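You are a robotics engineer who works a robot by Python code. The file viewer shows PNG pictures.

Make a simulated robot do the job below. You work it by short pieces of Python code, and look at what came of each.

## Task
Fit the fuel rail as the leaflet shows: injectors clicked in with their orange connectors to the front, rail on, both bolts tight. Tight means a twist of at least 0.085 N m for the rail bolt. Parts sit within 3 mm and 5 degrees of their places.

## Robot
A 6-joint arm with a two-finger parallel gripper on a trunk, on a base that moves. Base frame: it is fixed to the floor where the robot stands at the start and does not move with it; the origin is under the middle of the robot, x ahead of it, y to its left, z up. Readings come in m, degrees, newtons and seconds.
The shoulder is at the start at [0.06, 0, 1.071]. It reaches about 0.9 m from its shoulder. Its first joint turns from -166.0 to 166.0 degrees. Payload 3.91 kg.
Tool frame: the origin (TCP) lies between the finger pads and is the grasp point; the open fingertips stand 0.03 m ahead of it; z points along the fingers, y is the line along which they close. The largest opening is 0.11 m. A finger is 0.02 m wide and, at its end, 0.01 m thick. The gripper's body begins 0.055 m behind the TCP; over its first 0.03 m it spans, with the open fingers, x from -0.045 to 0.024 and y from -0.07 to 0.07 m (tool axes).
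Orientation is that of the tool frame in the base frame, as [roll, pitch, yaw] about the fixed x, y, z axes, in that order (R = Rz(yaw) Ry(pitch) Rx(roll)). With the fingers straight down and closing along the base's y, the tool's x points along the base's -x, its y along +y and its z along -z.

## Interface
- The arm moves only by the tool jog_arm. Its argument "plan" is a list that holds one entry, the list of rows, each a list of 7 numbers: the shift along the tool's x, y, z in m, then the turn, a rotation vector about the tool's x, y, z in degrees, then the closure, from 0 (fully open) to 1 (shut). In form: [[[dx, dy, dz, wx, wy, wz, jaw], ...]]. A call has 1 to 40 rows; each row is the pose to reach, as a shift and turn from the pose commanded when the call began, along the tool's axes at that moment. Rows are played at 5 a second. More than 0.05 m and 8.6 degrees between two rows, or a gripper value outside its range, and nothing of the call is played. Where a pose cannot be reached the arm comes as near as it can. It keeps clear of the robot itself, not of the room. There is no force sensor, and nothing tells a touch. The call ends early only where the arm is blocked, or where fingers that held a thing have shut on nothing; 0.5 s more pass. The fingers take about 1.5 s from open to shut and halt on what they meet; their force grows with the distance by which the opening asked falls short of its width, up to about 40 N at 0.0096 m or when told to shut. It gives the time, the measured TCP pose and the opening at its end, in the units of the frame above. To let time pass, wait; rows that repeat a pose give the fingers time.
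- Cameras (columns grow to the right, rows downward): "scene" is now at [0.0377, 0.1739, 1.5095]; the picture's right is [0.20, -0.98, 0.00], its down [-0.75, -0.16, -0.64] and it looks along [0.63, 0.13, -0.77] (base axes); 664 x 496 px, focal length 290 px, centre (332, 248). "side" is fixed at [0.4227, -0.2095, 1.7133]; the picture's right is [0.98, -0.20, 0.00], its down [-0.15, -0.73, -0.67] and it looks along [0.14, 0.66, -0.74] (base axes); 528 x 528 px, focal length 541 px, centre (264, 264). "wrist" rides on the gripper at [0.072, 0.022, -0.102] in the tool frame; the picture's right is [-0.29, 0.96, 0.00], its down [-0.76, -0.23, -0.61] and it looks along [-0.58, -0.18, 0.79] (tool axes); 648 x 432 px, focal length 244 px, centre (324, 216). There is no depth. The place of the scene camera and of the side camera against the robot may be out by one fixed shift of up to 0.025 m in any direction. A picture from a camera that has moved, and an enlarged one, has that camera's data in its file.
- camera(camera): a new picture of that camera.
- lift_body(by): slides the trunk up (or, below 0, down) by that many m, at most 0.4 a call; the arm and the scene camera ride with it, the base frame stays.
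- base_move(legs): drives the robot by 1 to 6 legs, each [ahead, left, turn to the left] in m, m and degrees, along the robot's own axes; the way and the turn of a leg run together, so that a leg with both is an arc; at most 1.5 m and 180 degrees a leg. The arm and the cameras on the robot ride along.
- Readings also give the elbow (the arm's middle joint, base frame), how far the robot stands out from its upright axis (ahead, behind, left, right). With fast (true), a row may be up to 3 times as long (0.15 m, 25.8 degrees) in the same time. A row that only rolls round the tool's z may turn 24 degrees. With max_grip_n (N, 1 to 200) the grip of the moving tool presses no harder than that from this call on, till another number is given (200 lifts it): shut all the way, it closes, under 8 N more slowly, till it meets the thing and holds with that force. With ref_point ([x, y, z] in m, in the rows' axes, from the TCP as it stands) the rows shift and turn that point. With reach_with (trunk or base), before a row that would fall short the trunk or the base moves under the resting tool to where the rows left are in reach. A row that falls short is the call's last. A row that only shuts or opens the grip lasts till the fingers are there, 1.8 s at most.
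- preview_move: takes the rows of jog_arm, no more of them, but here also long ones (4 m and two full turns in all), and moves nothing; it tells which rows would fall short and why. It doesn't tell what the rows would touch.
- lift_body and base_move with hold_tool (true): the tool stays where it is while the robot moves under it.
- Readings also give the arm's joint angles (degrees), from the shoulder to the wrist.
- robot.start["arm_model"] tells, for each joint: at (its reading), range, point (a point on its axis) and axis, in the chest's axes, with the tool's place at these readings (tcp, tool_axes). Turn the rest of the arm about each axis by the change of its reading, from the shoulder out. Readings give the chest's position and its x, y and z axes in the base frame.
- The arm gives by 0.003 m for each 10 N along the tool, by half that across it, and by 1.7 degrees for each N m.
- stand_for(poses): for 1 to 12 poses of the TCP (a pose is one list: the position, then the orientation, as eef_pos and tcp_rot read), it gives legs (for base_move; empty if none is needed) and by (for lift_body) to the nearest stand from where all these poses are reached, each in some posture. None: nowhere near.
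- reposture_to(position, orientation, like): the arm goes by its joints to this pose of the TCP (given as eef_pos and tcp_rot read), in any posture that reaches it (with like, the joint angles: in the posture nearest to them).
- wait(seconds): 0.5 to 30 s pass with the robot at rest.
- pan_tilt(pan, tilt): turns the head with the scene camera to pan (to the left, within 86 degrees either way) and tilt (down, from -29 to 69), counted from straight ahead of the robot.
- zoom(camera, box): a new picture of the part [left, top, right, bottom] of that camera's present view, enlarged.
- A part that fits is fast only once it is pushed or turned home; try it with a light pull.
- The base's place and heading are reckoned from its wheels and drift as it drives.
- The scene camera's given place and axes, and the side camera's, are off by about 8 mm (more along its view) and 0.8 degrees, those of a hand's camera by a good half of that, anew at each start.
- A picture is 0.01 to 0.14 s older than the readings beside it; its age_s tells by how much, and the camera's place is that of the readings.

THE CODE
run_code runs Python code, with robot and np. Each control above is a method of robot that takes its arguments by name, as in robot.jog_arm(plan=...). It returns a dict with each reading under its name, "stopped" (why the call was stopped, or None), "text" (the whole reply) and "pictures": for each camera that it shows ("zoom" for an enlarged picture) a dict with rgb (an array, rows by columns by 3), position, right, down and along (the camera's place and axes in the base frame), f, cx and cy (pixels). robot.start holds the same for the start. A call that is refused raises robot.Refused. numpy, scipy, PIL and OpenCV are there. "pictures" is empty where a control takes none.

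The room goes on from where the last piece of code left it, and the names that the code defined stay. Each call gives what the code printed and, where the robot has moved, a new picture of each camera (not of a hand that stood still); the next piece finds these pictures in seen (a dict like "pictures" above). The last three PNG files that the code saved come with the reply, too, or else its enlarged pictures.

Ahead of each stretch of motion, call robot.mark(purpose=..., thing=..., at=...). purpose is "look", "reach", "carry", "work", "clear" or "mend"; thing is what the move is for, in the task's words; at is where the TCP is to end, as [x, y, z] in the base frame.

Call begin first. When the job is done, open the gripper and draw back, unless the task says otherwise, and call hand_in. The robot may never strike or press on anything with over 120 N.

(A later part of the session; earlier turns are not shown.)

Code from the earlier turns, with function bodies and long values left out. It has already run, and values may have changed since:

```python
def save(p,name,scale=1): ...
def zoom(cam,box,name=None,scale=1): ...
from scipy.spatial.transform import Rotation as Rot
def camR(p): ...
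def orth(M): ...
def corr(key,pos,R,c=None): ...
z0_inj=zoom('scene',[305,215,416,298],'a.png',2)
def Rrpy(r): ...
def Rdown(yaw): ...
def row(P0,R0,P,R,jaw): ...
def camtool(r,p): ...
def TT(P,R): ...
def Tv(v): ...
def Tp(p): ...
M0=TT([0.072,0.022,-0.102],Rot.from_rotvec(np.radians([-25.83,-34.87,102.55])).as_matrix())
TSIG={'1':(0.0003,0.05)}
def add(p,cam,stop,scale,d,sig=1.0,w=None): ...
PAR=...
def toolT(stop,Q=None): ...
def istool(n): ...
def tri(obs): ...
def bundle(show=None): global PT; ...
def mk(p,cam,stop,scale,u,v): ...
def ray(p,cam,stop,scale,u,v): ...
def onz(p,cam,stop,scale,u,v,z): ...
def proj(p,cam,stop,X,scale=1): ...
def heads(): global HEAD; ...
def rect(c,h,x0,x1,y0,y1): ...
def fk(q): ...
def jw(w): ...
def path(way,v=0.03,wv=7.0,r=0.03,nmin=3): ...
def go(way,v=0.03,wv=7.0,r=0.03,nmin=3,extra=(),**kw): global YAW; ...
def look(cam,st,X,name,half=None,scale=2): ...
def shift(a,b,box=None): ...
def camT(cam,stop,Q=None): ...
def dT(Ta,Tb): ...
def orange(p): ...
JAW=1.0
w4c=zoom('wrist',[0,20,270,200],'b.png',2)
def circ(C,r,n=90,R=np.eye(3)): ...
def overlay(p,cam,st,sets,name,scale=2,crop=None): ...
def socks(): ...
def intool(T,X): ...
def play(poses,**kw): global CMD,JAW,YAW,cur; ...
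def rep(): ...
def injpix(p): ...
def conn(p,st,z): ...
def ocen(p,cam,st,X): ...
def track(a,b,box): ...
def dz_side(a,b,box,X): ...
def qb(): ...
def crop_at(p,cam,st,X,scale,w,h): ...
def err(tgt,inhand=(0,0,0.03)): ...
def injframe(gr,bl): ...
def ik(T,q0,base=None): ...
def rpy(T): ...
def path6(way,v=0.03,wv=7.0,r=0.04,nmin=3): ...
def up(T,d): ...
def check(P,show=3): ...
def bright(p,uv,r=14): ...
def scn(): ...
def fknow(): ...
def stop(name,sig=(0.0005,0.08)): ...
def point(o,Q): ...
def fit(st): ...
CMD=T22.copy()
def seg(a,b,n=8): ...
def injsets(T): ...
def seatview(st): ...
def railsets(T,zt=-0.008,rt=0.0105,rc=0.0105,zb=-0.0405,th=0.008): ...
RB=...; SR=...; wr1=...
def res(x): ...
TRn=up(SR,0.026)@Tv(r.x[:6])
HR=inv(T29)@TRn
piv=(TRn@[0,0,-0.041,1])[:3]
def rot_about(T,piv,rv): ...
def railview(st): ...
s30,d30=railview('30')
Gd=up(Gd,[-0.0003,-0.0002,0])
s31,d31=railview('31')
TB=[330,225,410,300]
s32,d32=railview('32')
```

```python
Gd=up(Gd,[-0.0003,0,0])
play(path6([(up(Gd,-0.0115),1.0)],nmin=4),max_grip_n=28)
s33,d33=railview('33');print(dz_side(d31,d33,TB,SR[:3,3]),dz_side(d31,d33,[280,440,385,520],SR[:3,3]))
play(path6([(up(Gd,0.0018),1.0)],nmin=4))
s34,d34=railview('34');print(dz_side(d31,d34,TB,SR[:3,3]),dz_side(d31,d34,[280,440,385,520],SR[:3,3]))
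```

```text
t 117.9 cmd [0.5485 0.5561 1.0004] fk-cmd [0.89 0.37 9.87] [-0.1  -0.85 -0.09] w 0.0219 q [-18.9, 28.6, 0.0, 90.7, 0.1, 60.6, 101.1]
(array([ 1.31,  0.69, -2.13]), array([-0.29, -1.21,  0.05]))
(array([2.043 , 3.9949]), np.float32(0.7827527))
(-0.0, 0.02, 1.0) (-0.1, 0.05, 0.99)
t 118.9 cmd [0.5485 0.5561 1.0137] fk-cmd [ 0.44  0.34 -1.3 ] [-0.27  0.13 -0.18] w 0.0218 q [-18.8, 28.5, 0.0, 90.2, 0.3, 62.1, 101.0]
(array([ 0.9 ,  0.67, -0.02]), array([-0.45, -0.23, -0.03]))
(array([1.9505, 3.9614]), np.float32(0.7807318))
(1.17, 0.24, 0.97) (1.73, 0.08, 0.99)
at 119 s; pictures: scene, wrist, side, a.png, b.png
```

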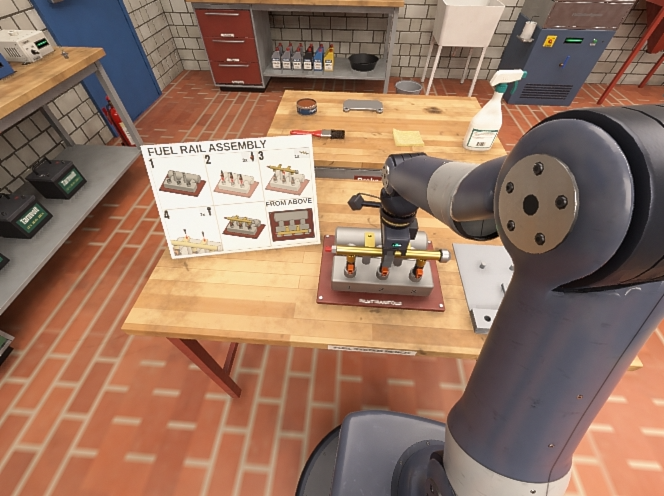

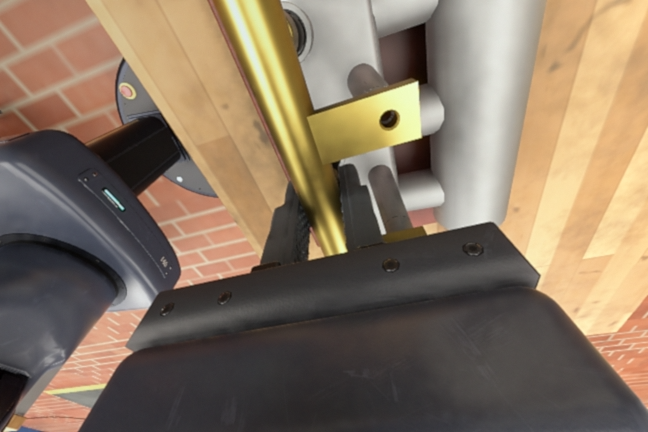

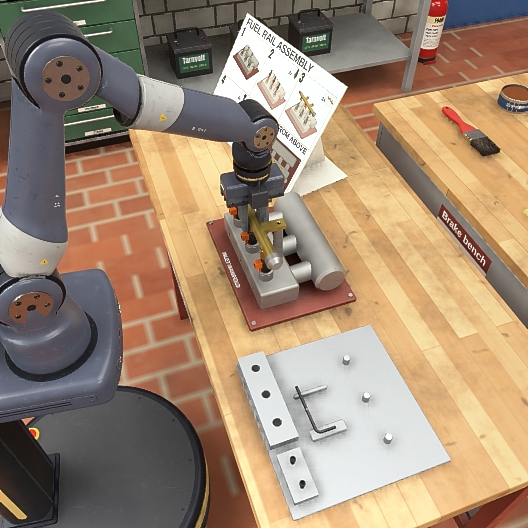

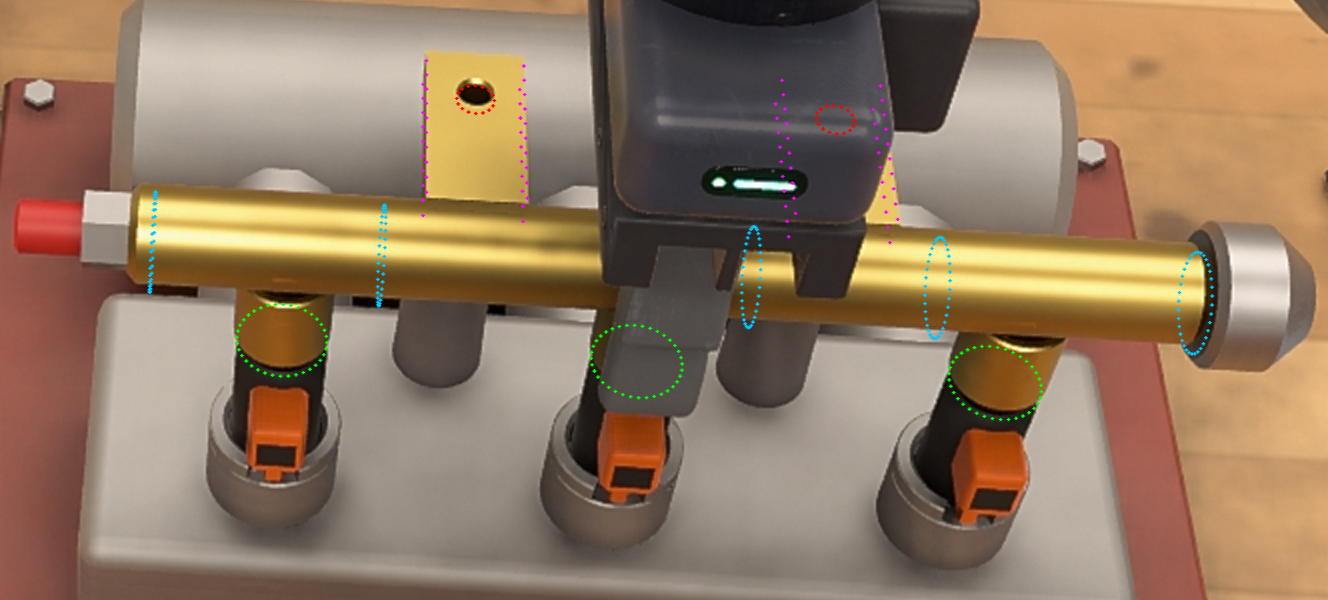

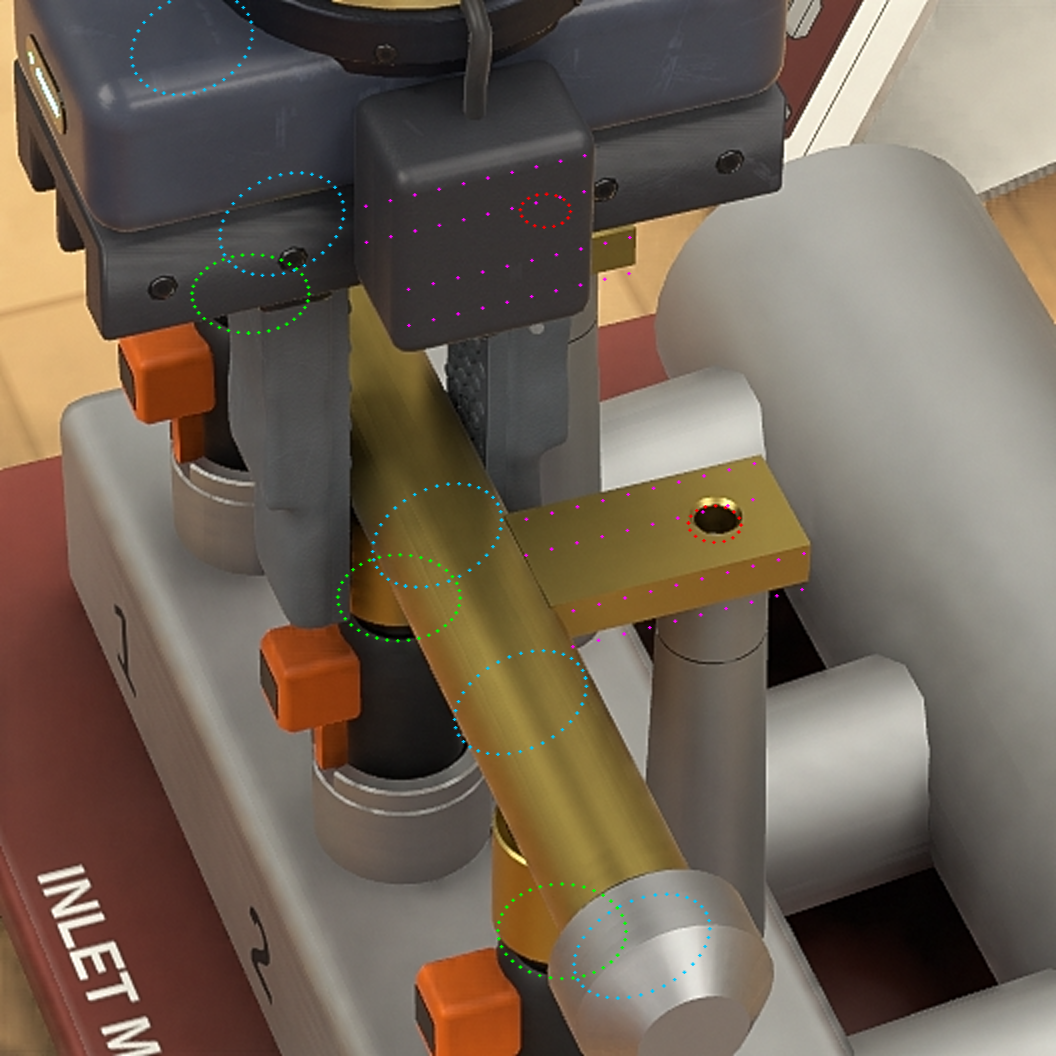

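```python
Gs=up(Gd,[0.0002,0,-0.004])
play(path6([(Gs,1.0)]))
robot.mark(purpose='clear',thing='fuel rail',at=[0.549,0.556,1.07])
play([(up(Gs,0.001),jw(0.034))])
YAW=98.55+0.12
b=PT['b1'];print(b,PT['b2'],PT['bFL'])
robot.mark(purpose='reach',thing='rail bolt',at=[float(b[0]),float(b[1]),0.916])
p=CMD[:3,3].copy()
go([[p[0],p[1],1.055,YAW,JAW],[p[0],p[1]-0.01,1.085,YAW+5,JAW],[0.545,0.36,1.07,YAW+58,jw(0.024)],[b[0],b[1],0.975,230,jw(0.024)],[b[0],b[1],0.926,230,jw(0.024)]],v=0.028,r=0.025)
stop('35');BB=[262,125,382,205]
w35=zoom('wrist',[200,90,440,250],'a.png',2);d35=look('side','35',b+[0,0,0.03],'b.png')
s35=look('scene','35',SR[:3,3],None,half=64);overlay(s35,'scene','35',railsets(SR,rc=0.0102,rt=0.011),'c.png',2,(0,250,1328,850))
```

```text
t 119.8 cmd [0.5487 0.5561 1.0079] fk-cmd [0.69 0.75 2.84] [-0.17 -0.4  -0.14] w 0.0218 q [-18.9, 28.6, 0.0, 90.5, 0.2, 61.2, 101.1]
t 120.4 cmd [0.5487 0.5561 1.0089] fk-cmd [ 0.97  0.69 -0.15] [ 0.12  0.04 -0.16] w 0.0338 q [-18.6, 28.9, 0.0, 90.4, 0.7, 61.3, 100.6]
[0.5336 0.1196 0.8915] [0.5396 0.0801 0.8916] [0.5109 0.1363 0.8763]
t 126.4 cmd [0.5336 0.1196 0.926 ] fk-cmd [ 0.97  2.19 -0.63] [ 0.05  0.03 -0.17] w 0.0233 q [37.8, 43.8, 0.0, 82.7, 0.0, 53.5, -86.8]
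at 126 s; pictures: scene, wrist, side, a.png, b.png, c.png
```

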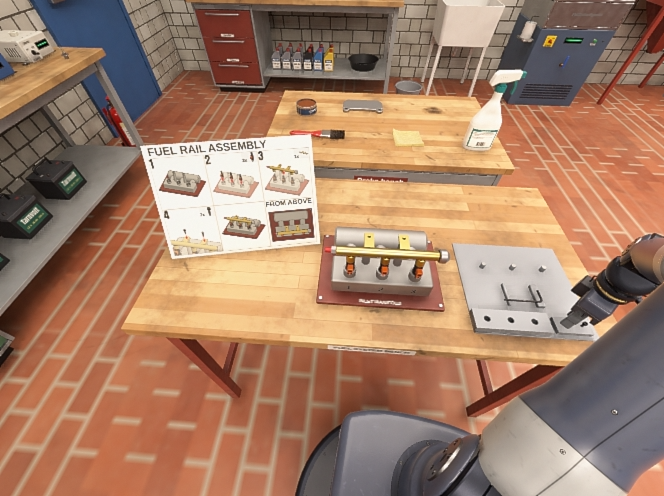

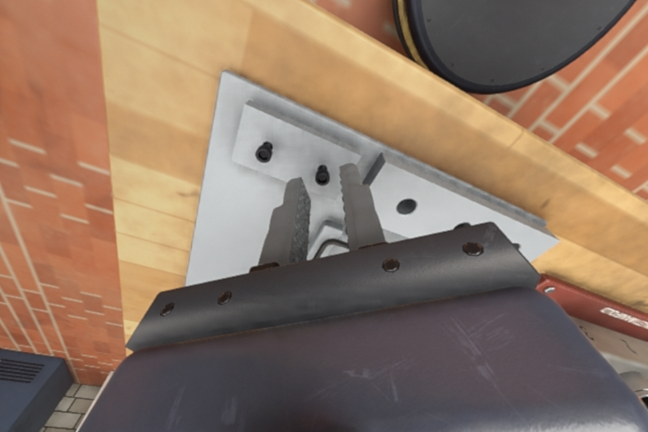

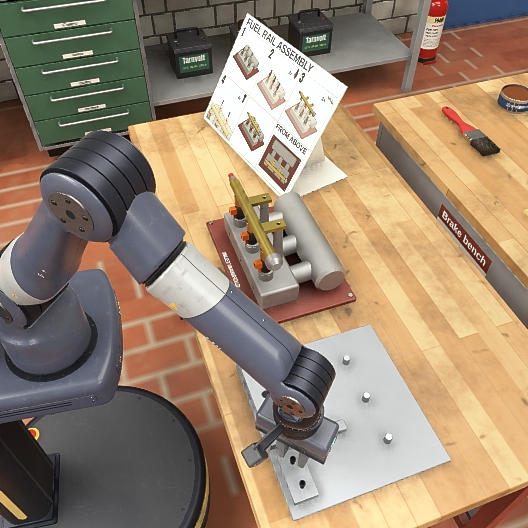

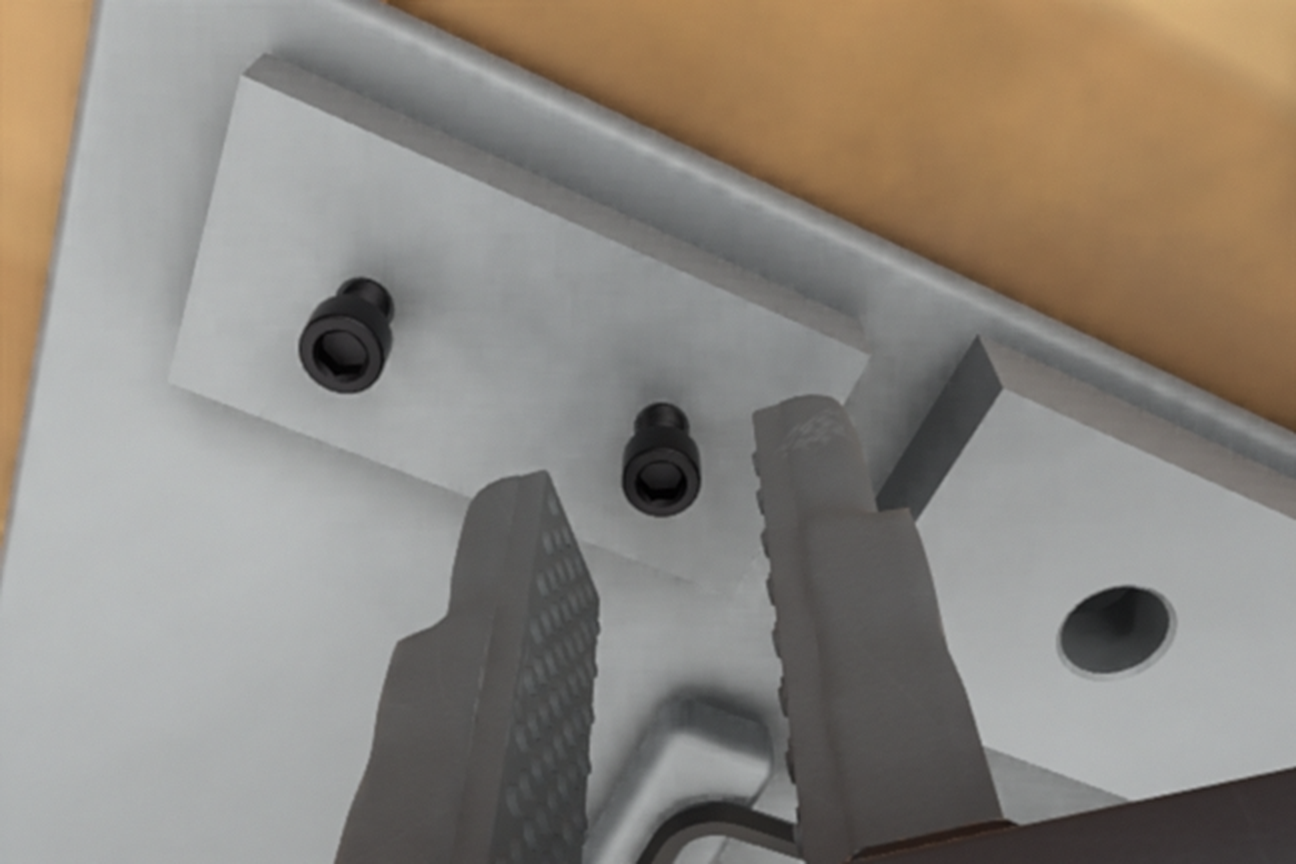

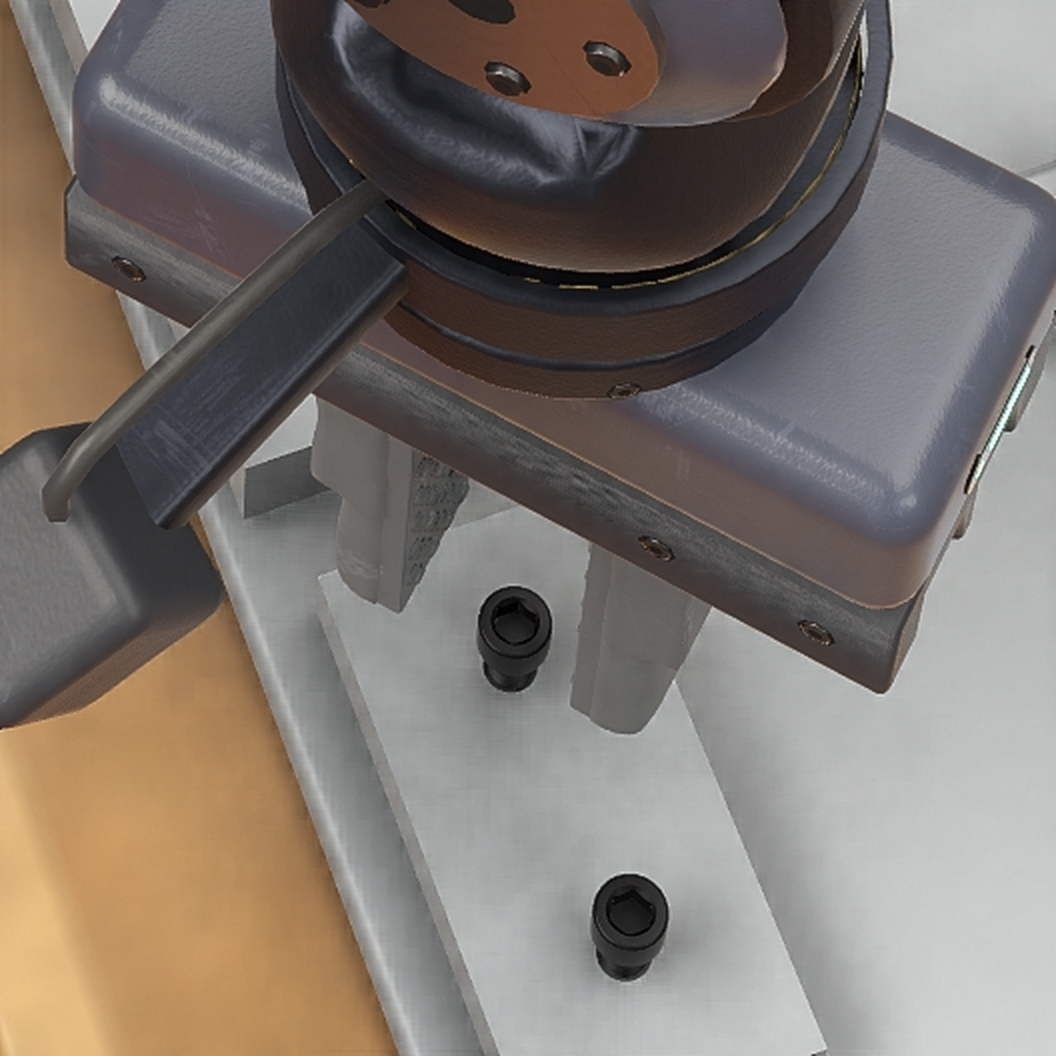

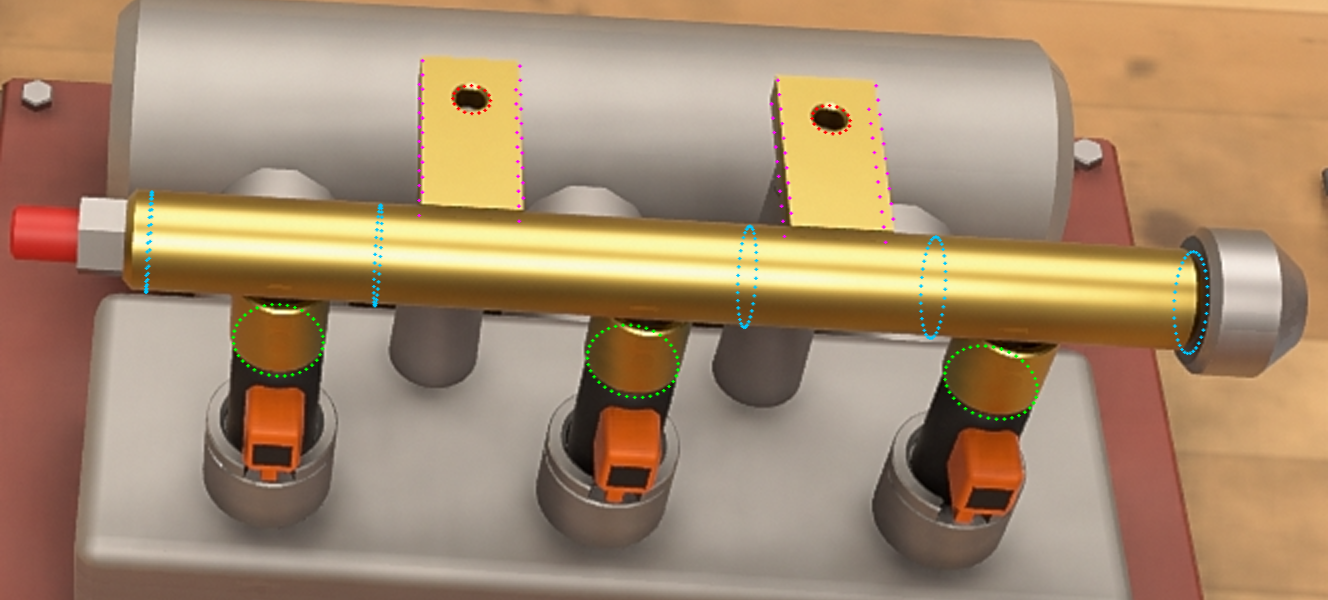

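```python
add(w35,'wrist','35',2,dict(b1=(661,482),b2=(341,354),bFR=(242,75),bBR=(170,384),bFL=(871,355),iFR=(1003,388)))
add(d35,'side','35',2,{'g1':(128,269),'g3':(656,549),'g4':(815,633),'f++':(401,613),'f+-':(569,707)},1.5,0.0233)
TSIG['35']=(0.001,0.1);T=fit('35');print(intool(T,PT['b1'])*1000,(T[:3,3]-PT['b1'])*1000)
def boltsets(P,hh=0.006,L=0.009): return [circ(P,0.005,30),circ(P-[0,0,hh],0.005,30),circ(P-[0,0,hh+L],0.003,20)]
def bri(p,g=0.55):
    q=dict(p);q['rgb']=255*(np.asarray(p['rgb'])/255.)**g;return q
wb=zoom('wrist',[268,135,376,207])
overlay(bri(wb),'wrist','35',boltsets(PT['b1']),'a.png',4,(900,500,1700,1300))
overlay(bri(w4c),'wrist','4',boltsets(PT['b1']),'b.png',8,(0,500,700,1100))
overlay(bri(z0_inj),'scene','0',[np.vstack(t) for t in zip(boltsets(PT['b1']),boltsets(PT['b2']))],'c.png',8,(3800,2000,5000,2500))
dR=look('side','35',SR[:3,3]+[0.015,-0.03,0.0],None);print(dz_side(d31,dR,TB,SR[:3,3]))
```

```text
res [ 1.   1.6  1.1  3.1  1.1  0.1 -2.1 -2.9 -0.3 -0.8  0.7  0.3  0.6 -0.9 -0.2 -0.5  0.1  0.2 -1.  -0.6  0.3 -1.7  0.5  0.  -0.3 -0.3 -0.7  1.1]
tool-fk (array([-0.37, -0.37,  0.33]), array([ 0.08, -0.02, -0.11])) tool-cmd (array([ 0.6 ,  1.82, -0.3 ]), array([ 0.12,  0.01, -0.28]))
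[ 1.8312 -0.764  34.1548] [ 0.604   1.8175 34.1588]
(-0.02, -0.0, 0.98)
at 126 s; pictures: a.png, b.png, c.png
```

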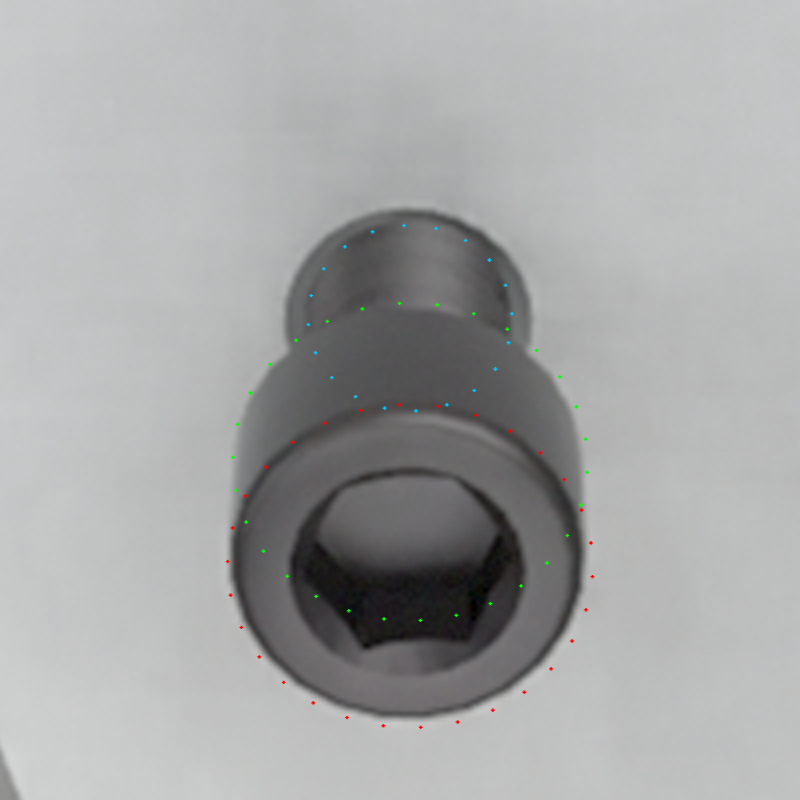

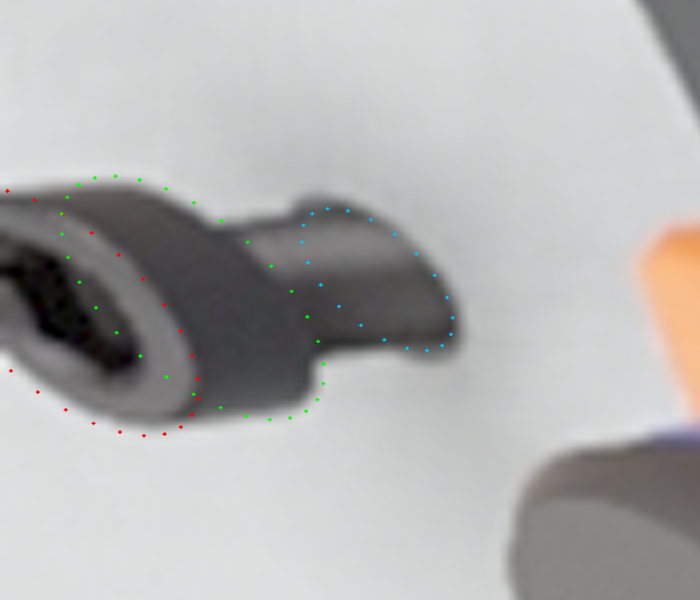

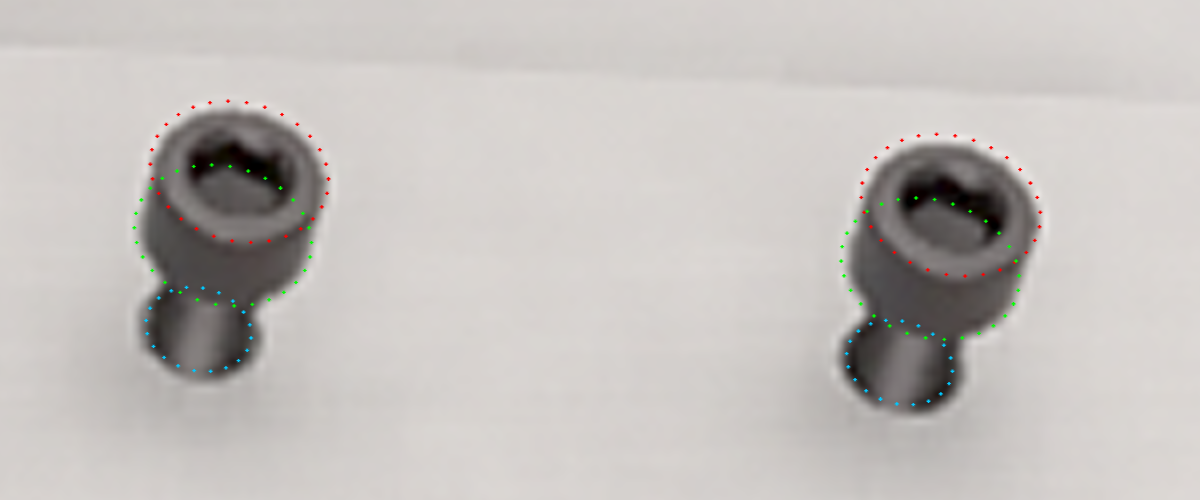

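```python
from scipy.ndimage import map_coordinates
from scipy.optimize import minimize
BB=[268,135,376,207]
def headpos(p,zt,r=0.0048,rng=0.003):
    """bolt head's top centre in the tool frame, for a known depth zt"""
    Tm=M0@Tv(PAR['mount']);g=np.log(np.asarray(p['rgb']).astype(float).mean(2)+15)
    a=np.radians(np.linspace(110,285,60))
    def smp(x,y,rr):
        X=np.stack([x+rr*np.cos(a),y+rr*np.sin(a),zt+0*a],1);q=(X-Tm[:3,3])@Tm[:3,:3]
        return map_coordinates(g,[q[:,1]/q[:,2]*p['f']+p['cy']-.5,q[:,0]/q[:,2]*p['f']+p['cx']-.5],order=1,mode='nearest')
    sc=lambda v:-np.mean(smp(v[0],v[1],r+0.0003)-smp(v[0],v[1],r-0.0003))
    G_=[(x,y) for x in np.arange(-rng,rng,0.0002) for y in np.arange(-rng,rng,0.0002)]
    v=min(G_,key=sc);o=minimize(lambda u:sc(u/1000),np.array(v)*1000,method='Nelder-Mead');return o.x/1000,-o.fun
print(headpos(wb,0.03415))
c=b+[-0.0006,-0.0013,0]
go([[c[0],c[1],0.9145,230,jw(0.019)]],nmin=4)
stop('36');wb=zoom('wrist',BB,'a.png',1.5);print(headpos(wb,toolT('36')[2,3]-b[2]),intool(toolT('36'),b)*1000)
```

```text
(array([ 0.0018, -0.0008]), np.float64(1.2508053522771574))
t 127.4 cmd [0.533  0.1183 0.9145] fk-cmd [0.92 0.62 0.71] [ 0.05  0.03 -0.17] w 0.0201 q [38.1, 45.0, 0.0, 82.7, 0.0, 52.3, -87.1]
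(array([-0.001 , -0.0002]), np.float64(1.1460628690490553)) [-0.3006  0.6635 23.6681]
at 127 s; pictures: scene, wrist, side, a.png
```

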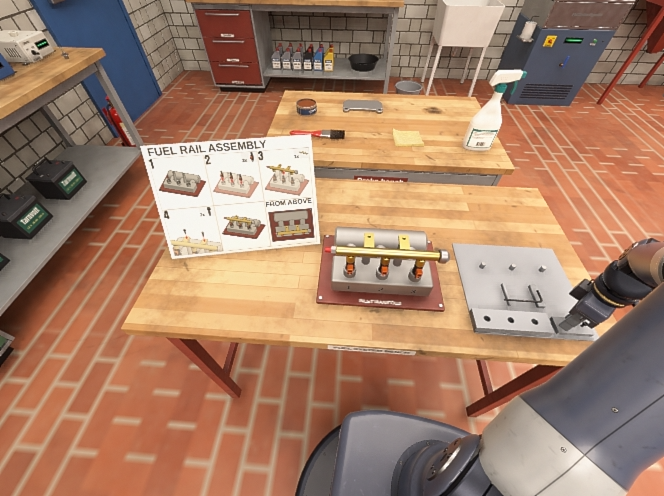

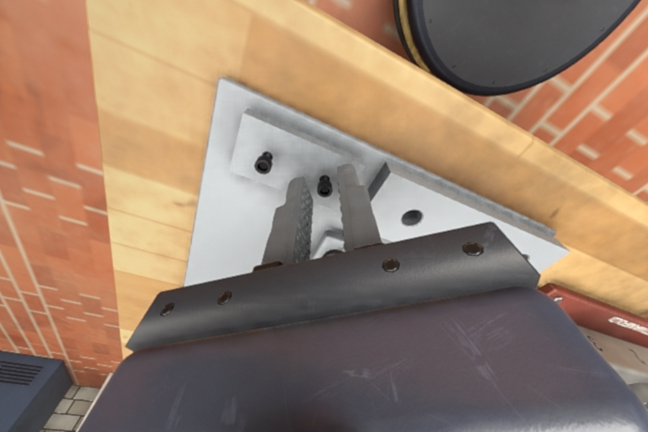

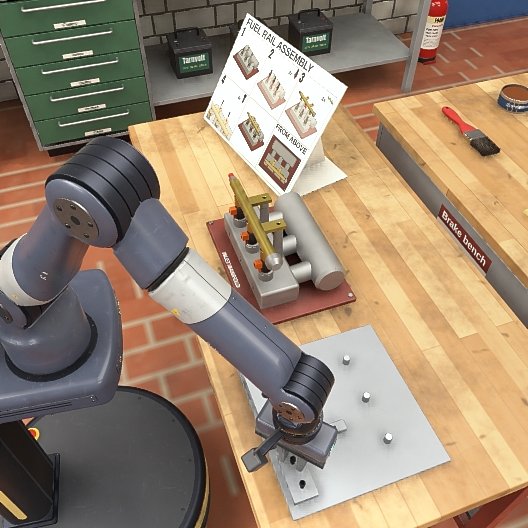

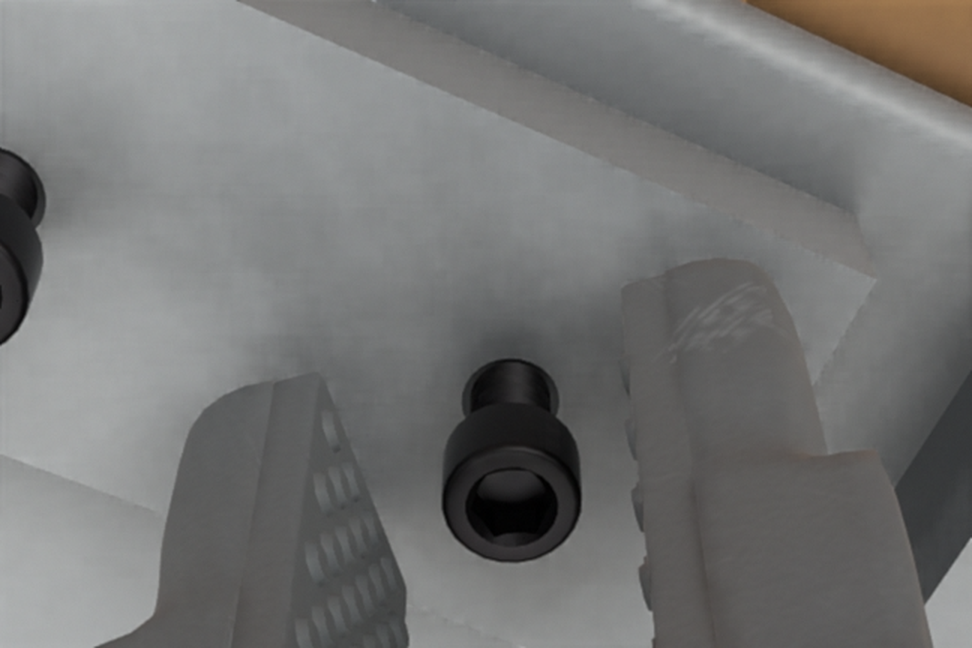

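```python
Gc=CMD@Tv([-0.0007,0,0,0,0,0])
play([(Gc,JAW),(Gc,1.0)],max_grip_n=12)
stop('37');wb0=zoom('wrist',BB,'a.png',1.5);ZT=toolT('37')[2,3]-b[2];print(ZT,headpos(wb0,ZT))
H1=(SR@[-0.04,-0.04,0,1])[:3];H2=(SR@[-0.04,0.04,0,1])[:3]
robot.mark(purpose='carry',thing='rail bolt',at=[float(H1[0]),float(H1[1]),1.055])
p=CMD[:3,3].copy();go([[p[0],p[1],0.937,YAW,1]],v=0.007)
wb1=zoom('wrist',BB,'b.png',1.5);print(headpos(wb1,ZT))
```

```text
t 128.7 cmd [0.5334 0.1188 0.9145] fk-cmd [0.92 0.5  0.79] [ 0.11  0.23 -0.21] w 0.0091 q [38.0, 45.1, 0.0, 82.5, -0.1, 52.6, -86.9]
0.023751869773999457 (array([ 0.0001, -0.0001]), np.float64(0.7482351309602335))
t 130.2 cmd [0.5334 0.1188 0.937 ] fk-cmd [1.24 0.23 0.  ] [ 0.1   0.23 -0.11] w 0.0091 q [38.0, 42.9, 0.0, 81.8, -0.1, 55.5, -87.0]
(array([ 0.0001, -0.0001]), np.float64(0.8324986803951506))
at 130 s; pictures: scene, wrist, side, a.png, b.png
```

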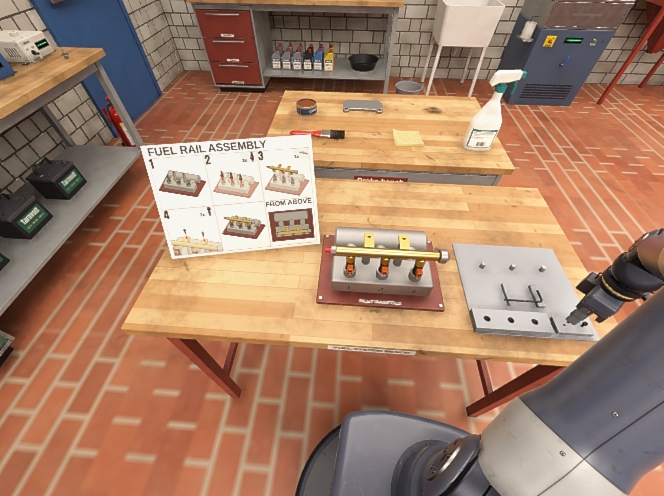

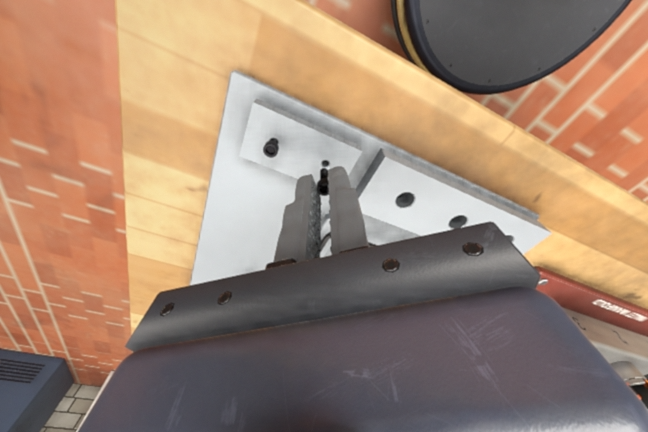

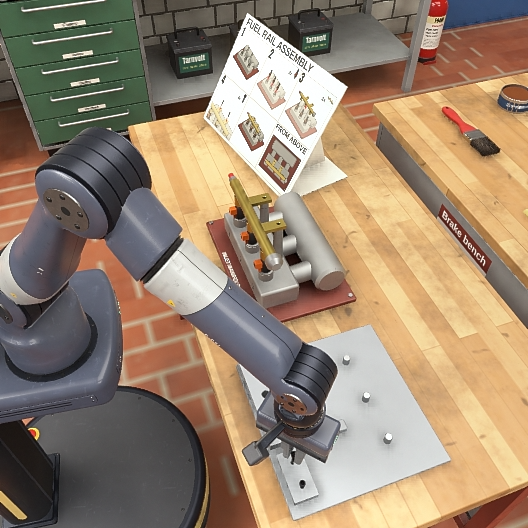

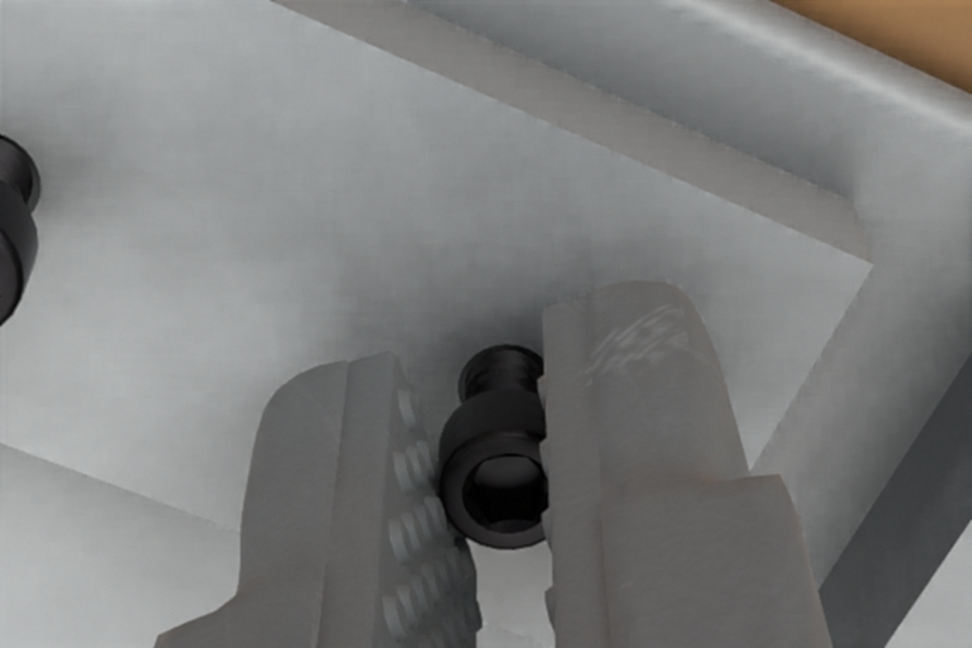

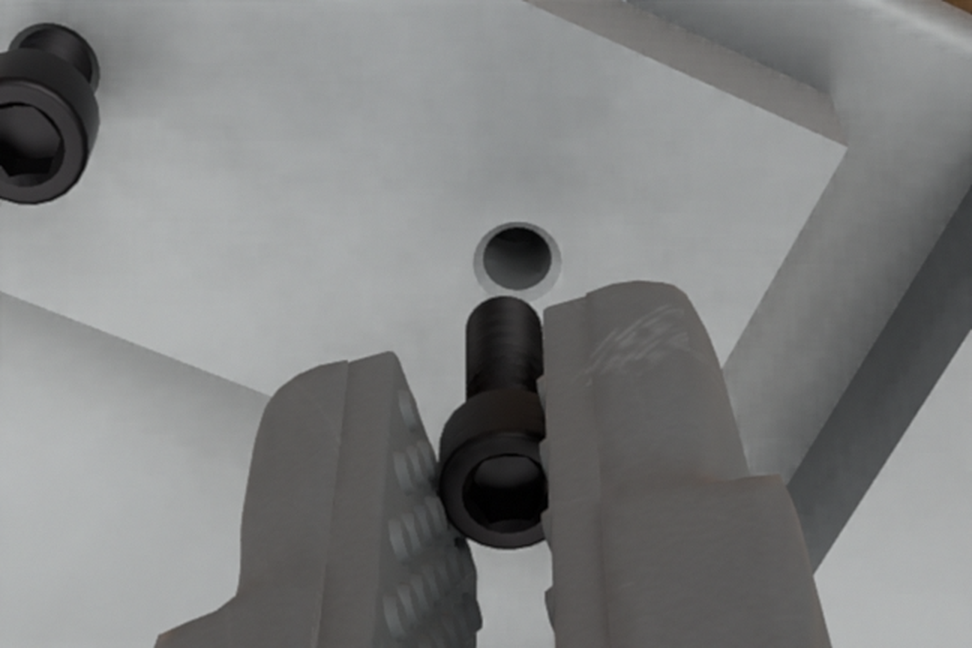

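```python
p=CMD[:3,3].copy();c=H1+[-0.0002,-0.0005,0]
go([[p[0]+0.01,p[1]+0.02,0.99,YAW+12,1],[0.58,0.37,1.095,YAW+78,1],[c[0],c[1],1.10,367,1],[c[0],c[1],1.070,367,1]],v=0.022,r=0.03)
stop('38');wb2=zoom('wrist',[250,110,400,210],'a.png',2);print(headpos(zoom('wrist',BB),ZT))
s38=look('scene','38',H1+[0,0,0.04],'b.png');d38=look('side','38',H1+[0,0,0.04],'c.png')
```

```text
t 136.8 cmd [0.5821 0.6014 1.07  ] fk-cmd [-0.18  0.58 -0.1 ] [ 0.16 -0.12 -0.2 ] w 0.0091 q [-22.7, 30.4, 0.0, 76.3, 0.1, 73.1, -163.3]
(array([ 0.0001, -0.0001]), np.float64(0.6677402046854601))
at 137 s; pictures: scene, wrist, side, a.png, b.png, c.png
```

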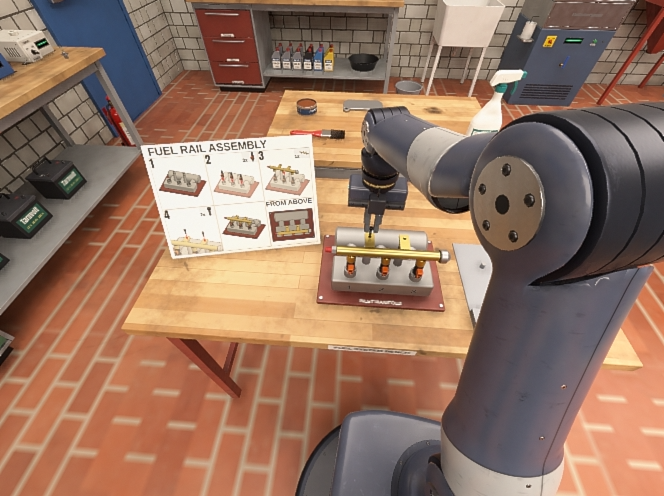

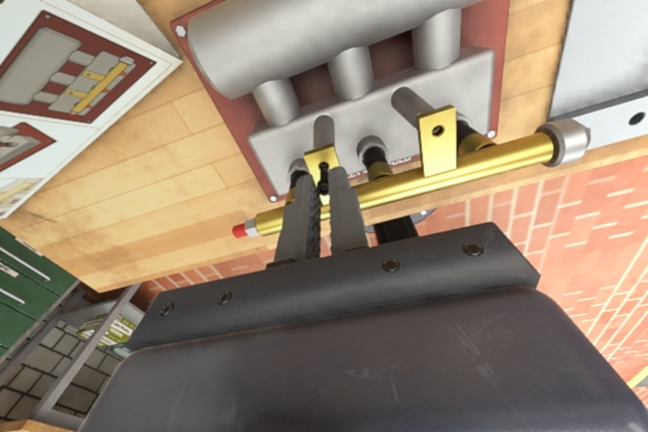

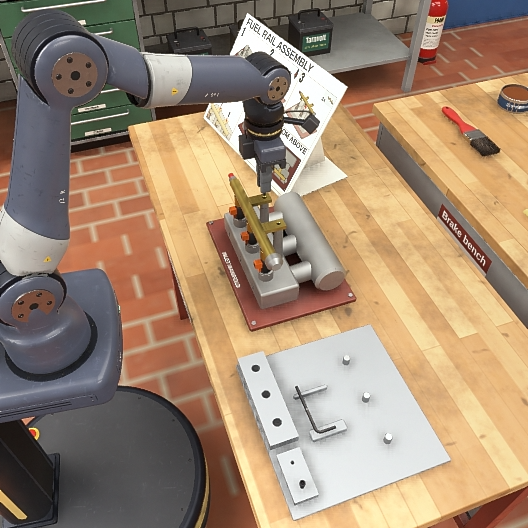

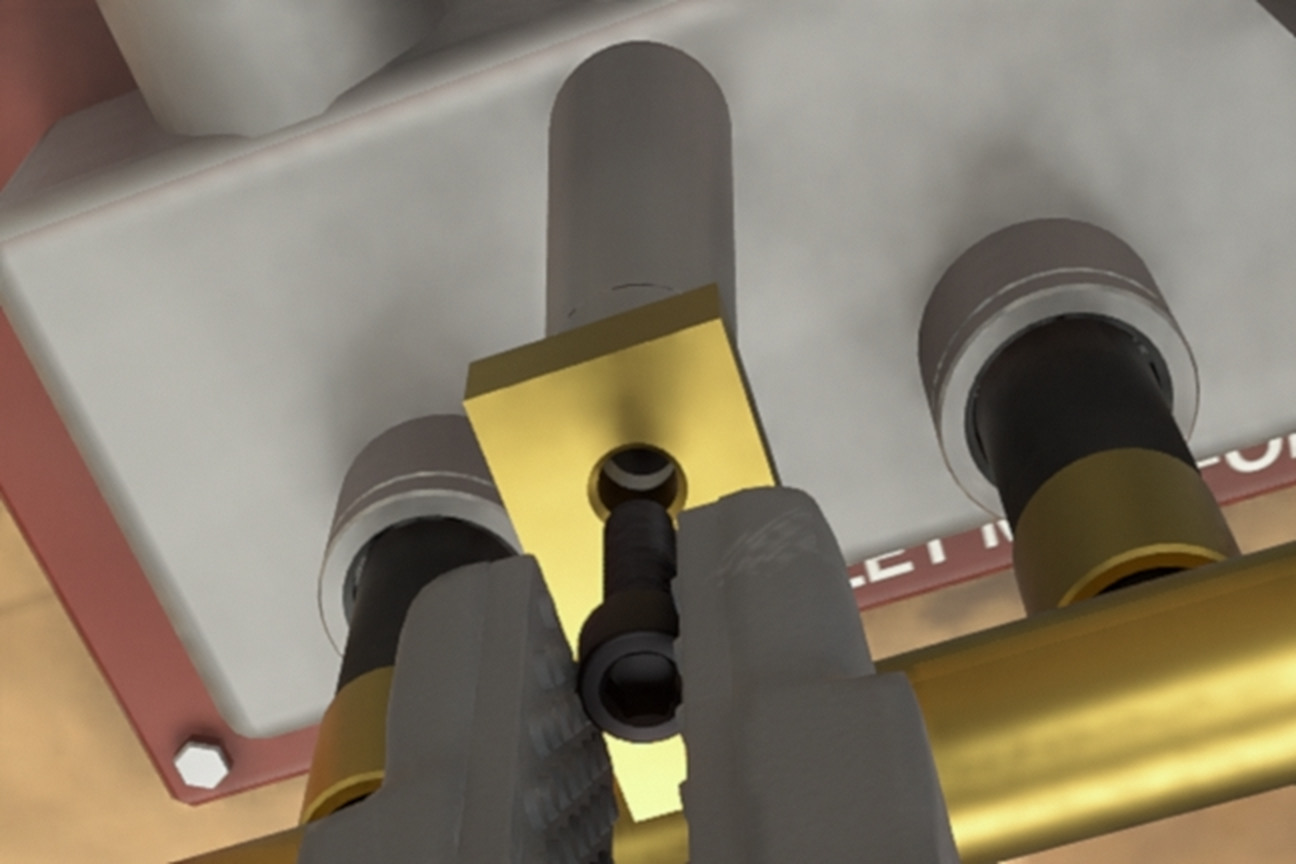

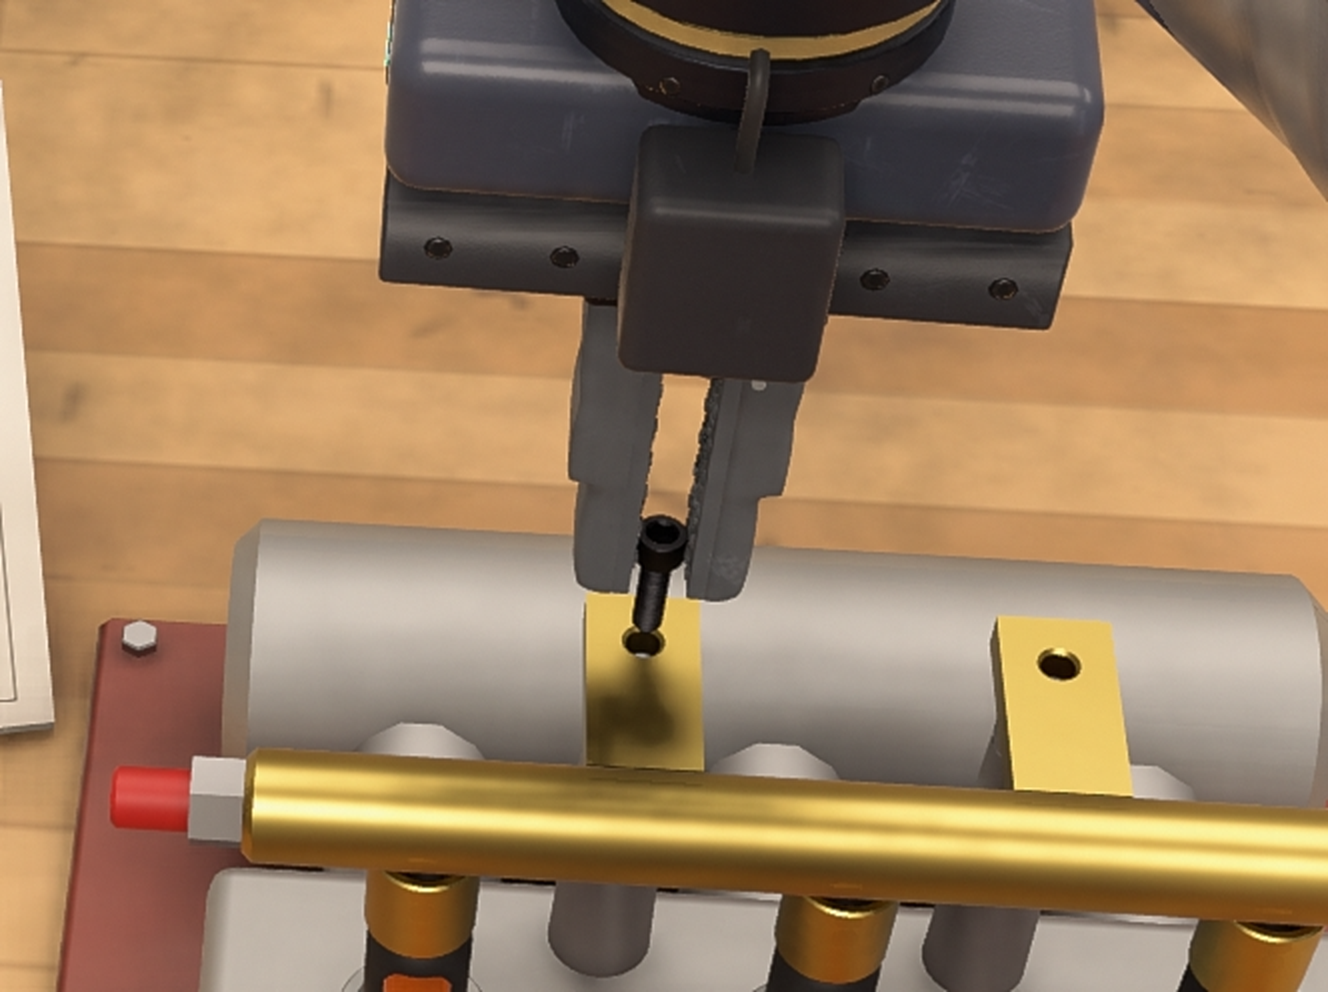

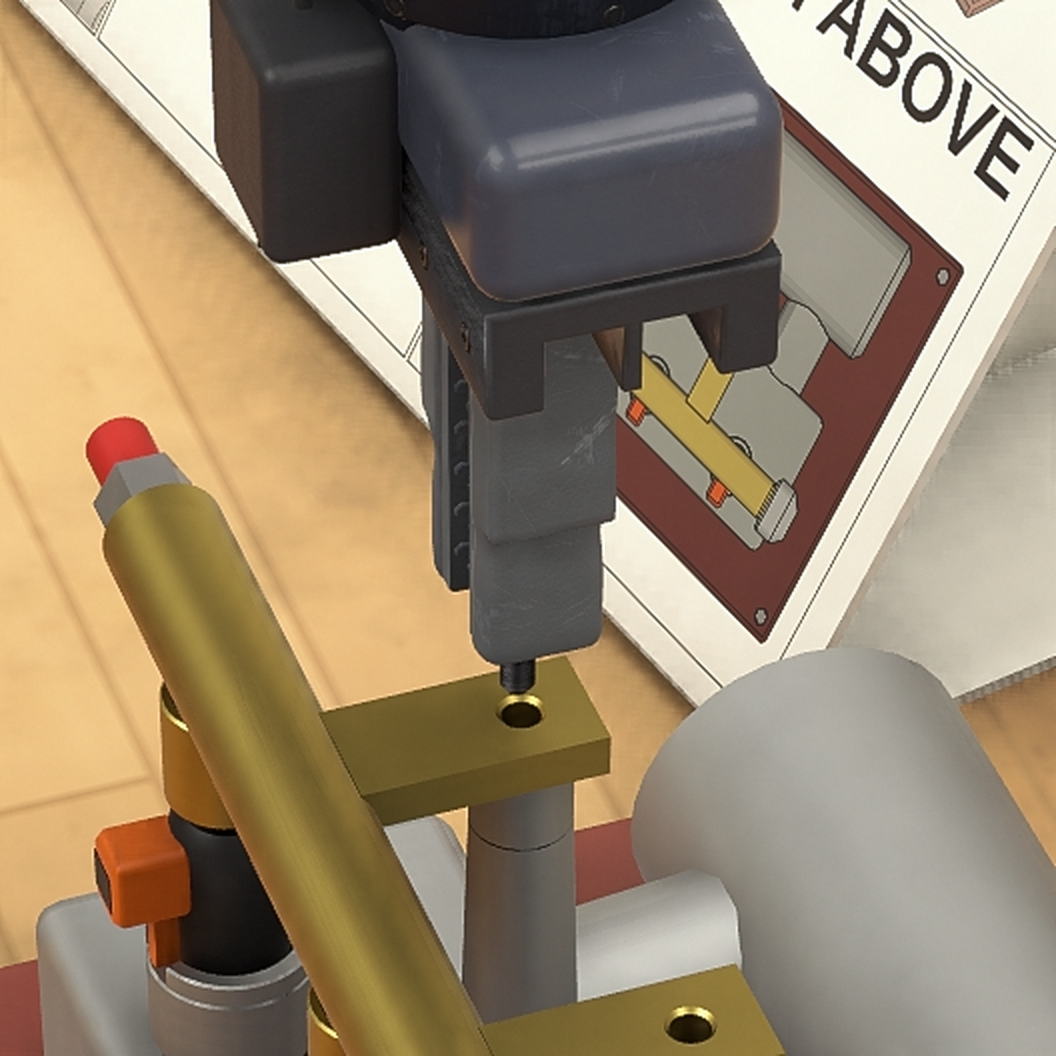

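```python
h1=tri([mk(s38,'scene','38',2,643,641),mk(d38,'side','38',2,520.5,711)]);h2=tri([mk(s38,'scene','38',2,1059,664),mk(d38,'side','38',2,690,1025)])
print((h1-H1)*1000,(h2-H2)*1000,h1,h2)
PAR['PH1']=h1;PAR['PH2']=h2
add(wb2,'wrist','38',2,dict(H1=(637.5,487),hFL=(203,765)),1.5)
add(seen['wrist'],'wrist','38',1,dict(H2=(437.5,130.5),hFR=(492,134)),0.6)
add(s38,'scene','38',2,dict(g8=(438,247),g7=(564,257),g6=(875,279),g5=(1003,289)),1.2)
add(d38,'side','38',2,dict(g6=(424,256),g5=(466,336)),1.5)
T=fit('38');print((T[:3,3]-h1)*1000)
tip=tri([mk(s38,'scene','38',2,646,621),mk(d38,'side','38',2,517,684)]);hd=tri([mk(s38,'scene','38',2,663,532),mk(wb2,'wrist','38',2,641,686)])
print('tip',(tip-h1)*1000,intool(T,tip)*1000,'head',(hd-h1)*1000,intool(T,hd)*1000)
```

```text
[-0.0626  0.2714  0.6625] [0.0195 0.2927 0.5739] [0.5822 0.6022 1.0154] [0.5942 0.5231 1.0153]
res [-0.1  1.2  0.1 -1.   0.8  0.8 -1.2  0.  -0.2  0.3  0.4 -0.1 -0.2  0.9  0.3  0.6 -0.  -1.8 -0.2 -0.3 -1.2  0.5 -0.8  0.4 -0.1  0.5]
tool-fk (array([-0.57, -0.3 ,  0.39]), array([ 0.03,  0.02, -0.04])) tool-cmd (array([-0.75,  0.28,  0.3 ]), array([ 0.19, -0.11, -0.23]))
[-0.8879 -0.4961 54.8791]
tip [-0.5674 -0.0455  6.2059] [ 0.263  -0.2625 48.6749] head [-0.4214 -0.383  31.2661] [ 0.424   0.014  23.6141]
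at 137 s; pictures: none, as the robot has not moved
```

```python
c=c+[0.0006,0.0002,0]
go([[c[0],c[1],1.066,367,1],[c[0],c[1],1.0545,367,1]],v=0.003,r=0.002)
def tabfit(st,H=None,show=True):
    """tool pose from the two tab holes/corners is costly by hand; report FK and the head in the hand"""
    stop(st);w=zoom('wrist',BB,'a.png' if show else None,1.5);print('head',np.round(headpos(w,ZT)[0]*1000,2),'fk-hole',np.round((toolT(st)[:3,3]-(h1 if H is None else H))*1000,2));return w
w39=tabfit('39');s39=look('scene','39',H1+[0,0,0.04],'b.png')
```

```text
t 138.7 cmd [0.5827 0.6016 1.0545] fk-cmd [0.15 0.88 0.64] [ 0.2  -0.21 -0.2 ] w 0.0091 q [-22.7, 31.4, 0.0, 77.5, 0.1, 70.8, -163.3]
head [ 0.09 -0.14] fk-hole [ 0.61  0.31 39.73]
at 139 s; pictures: scene, wrist, side, a.png, b.png
```

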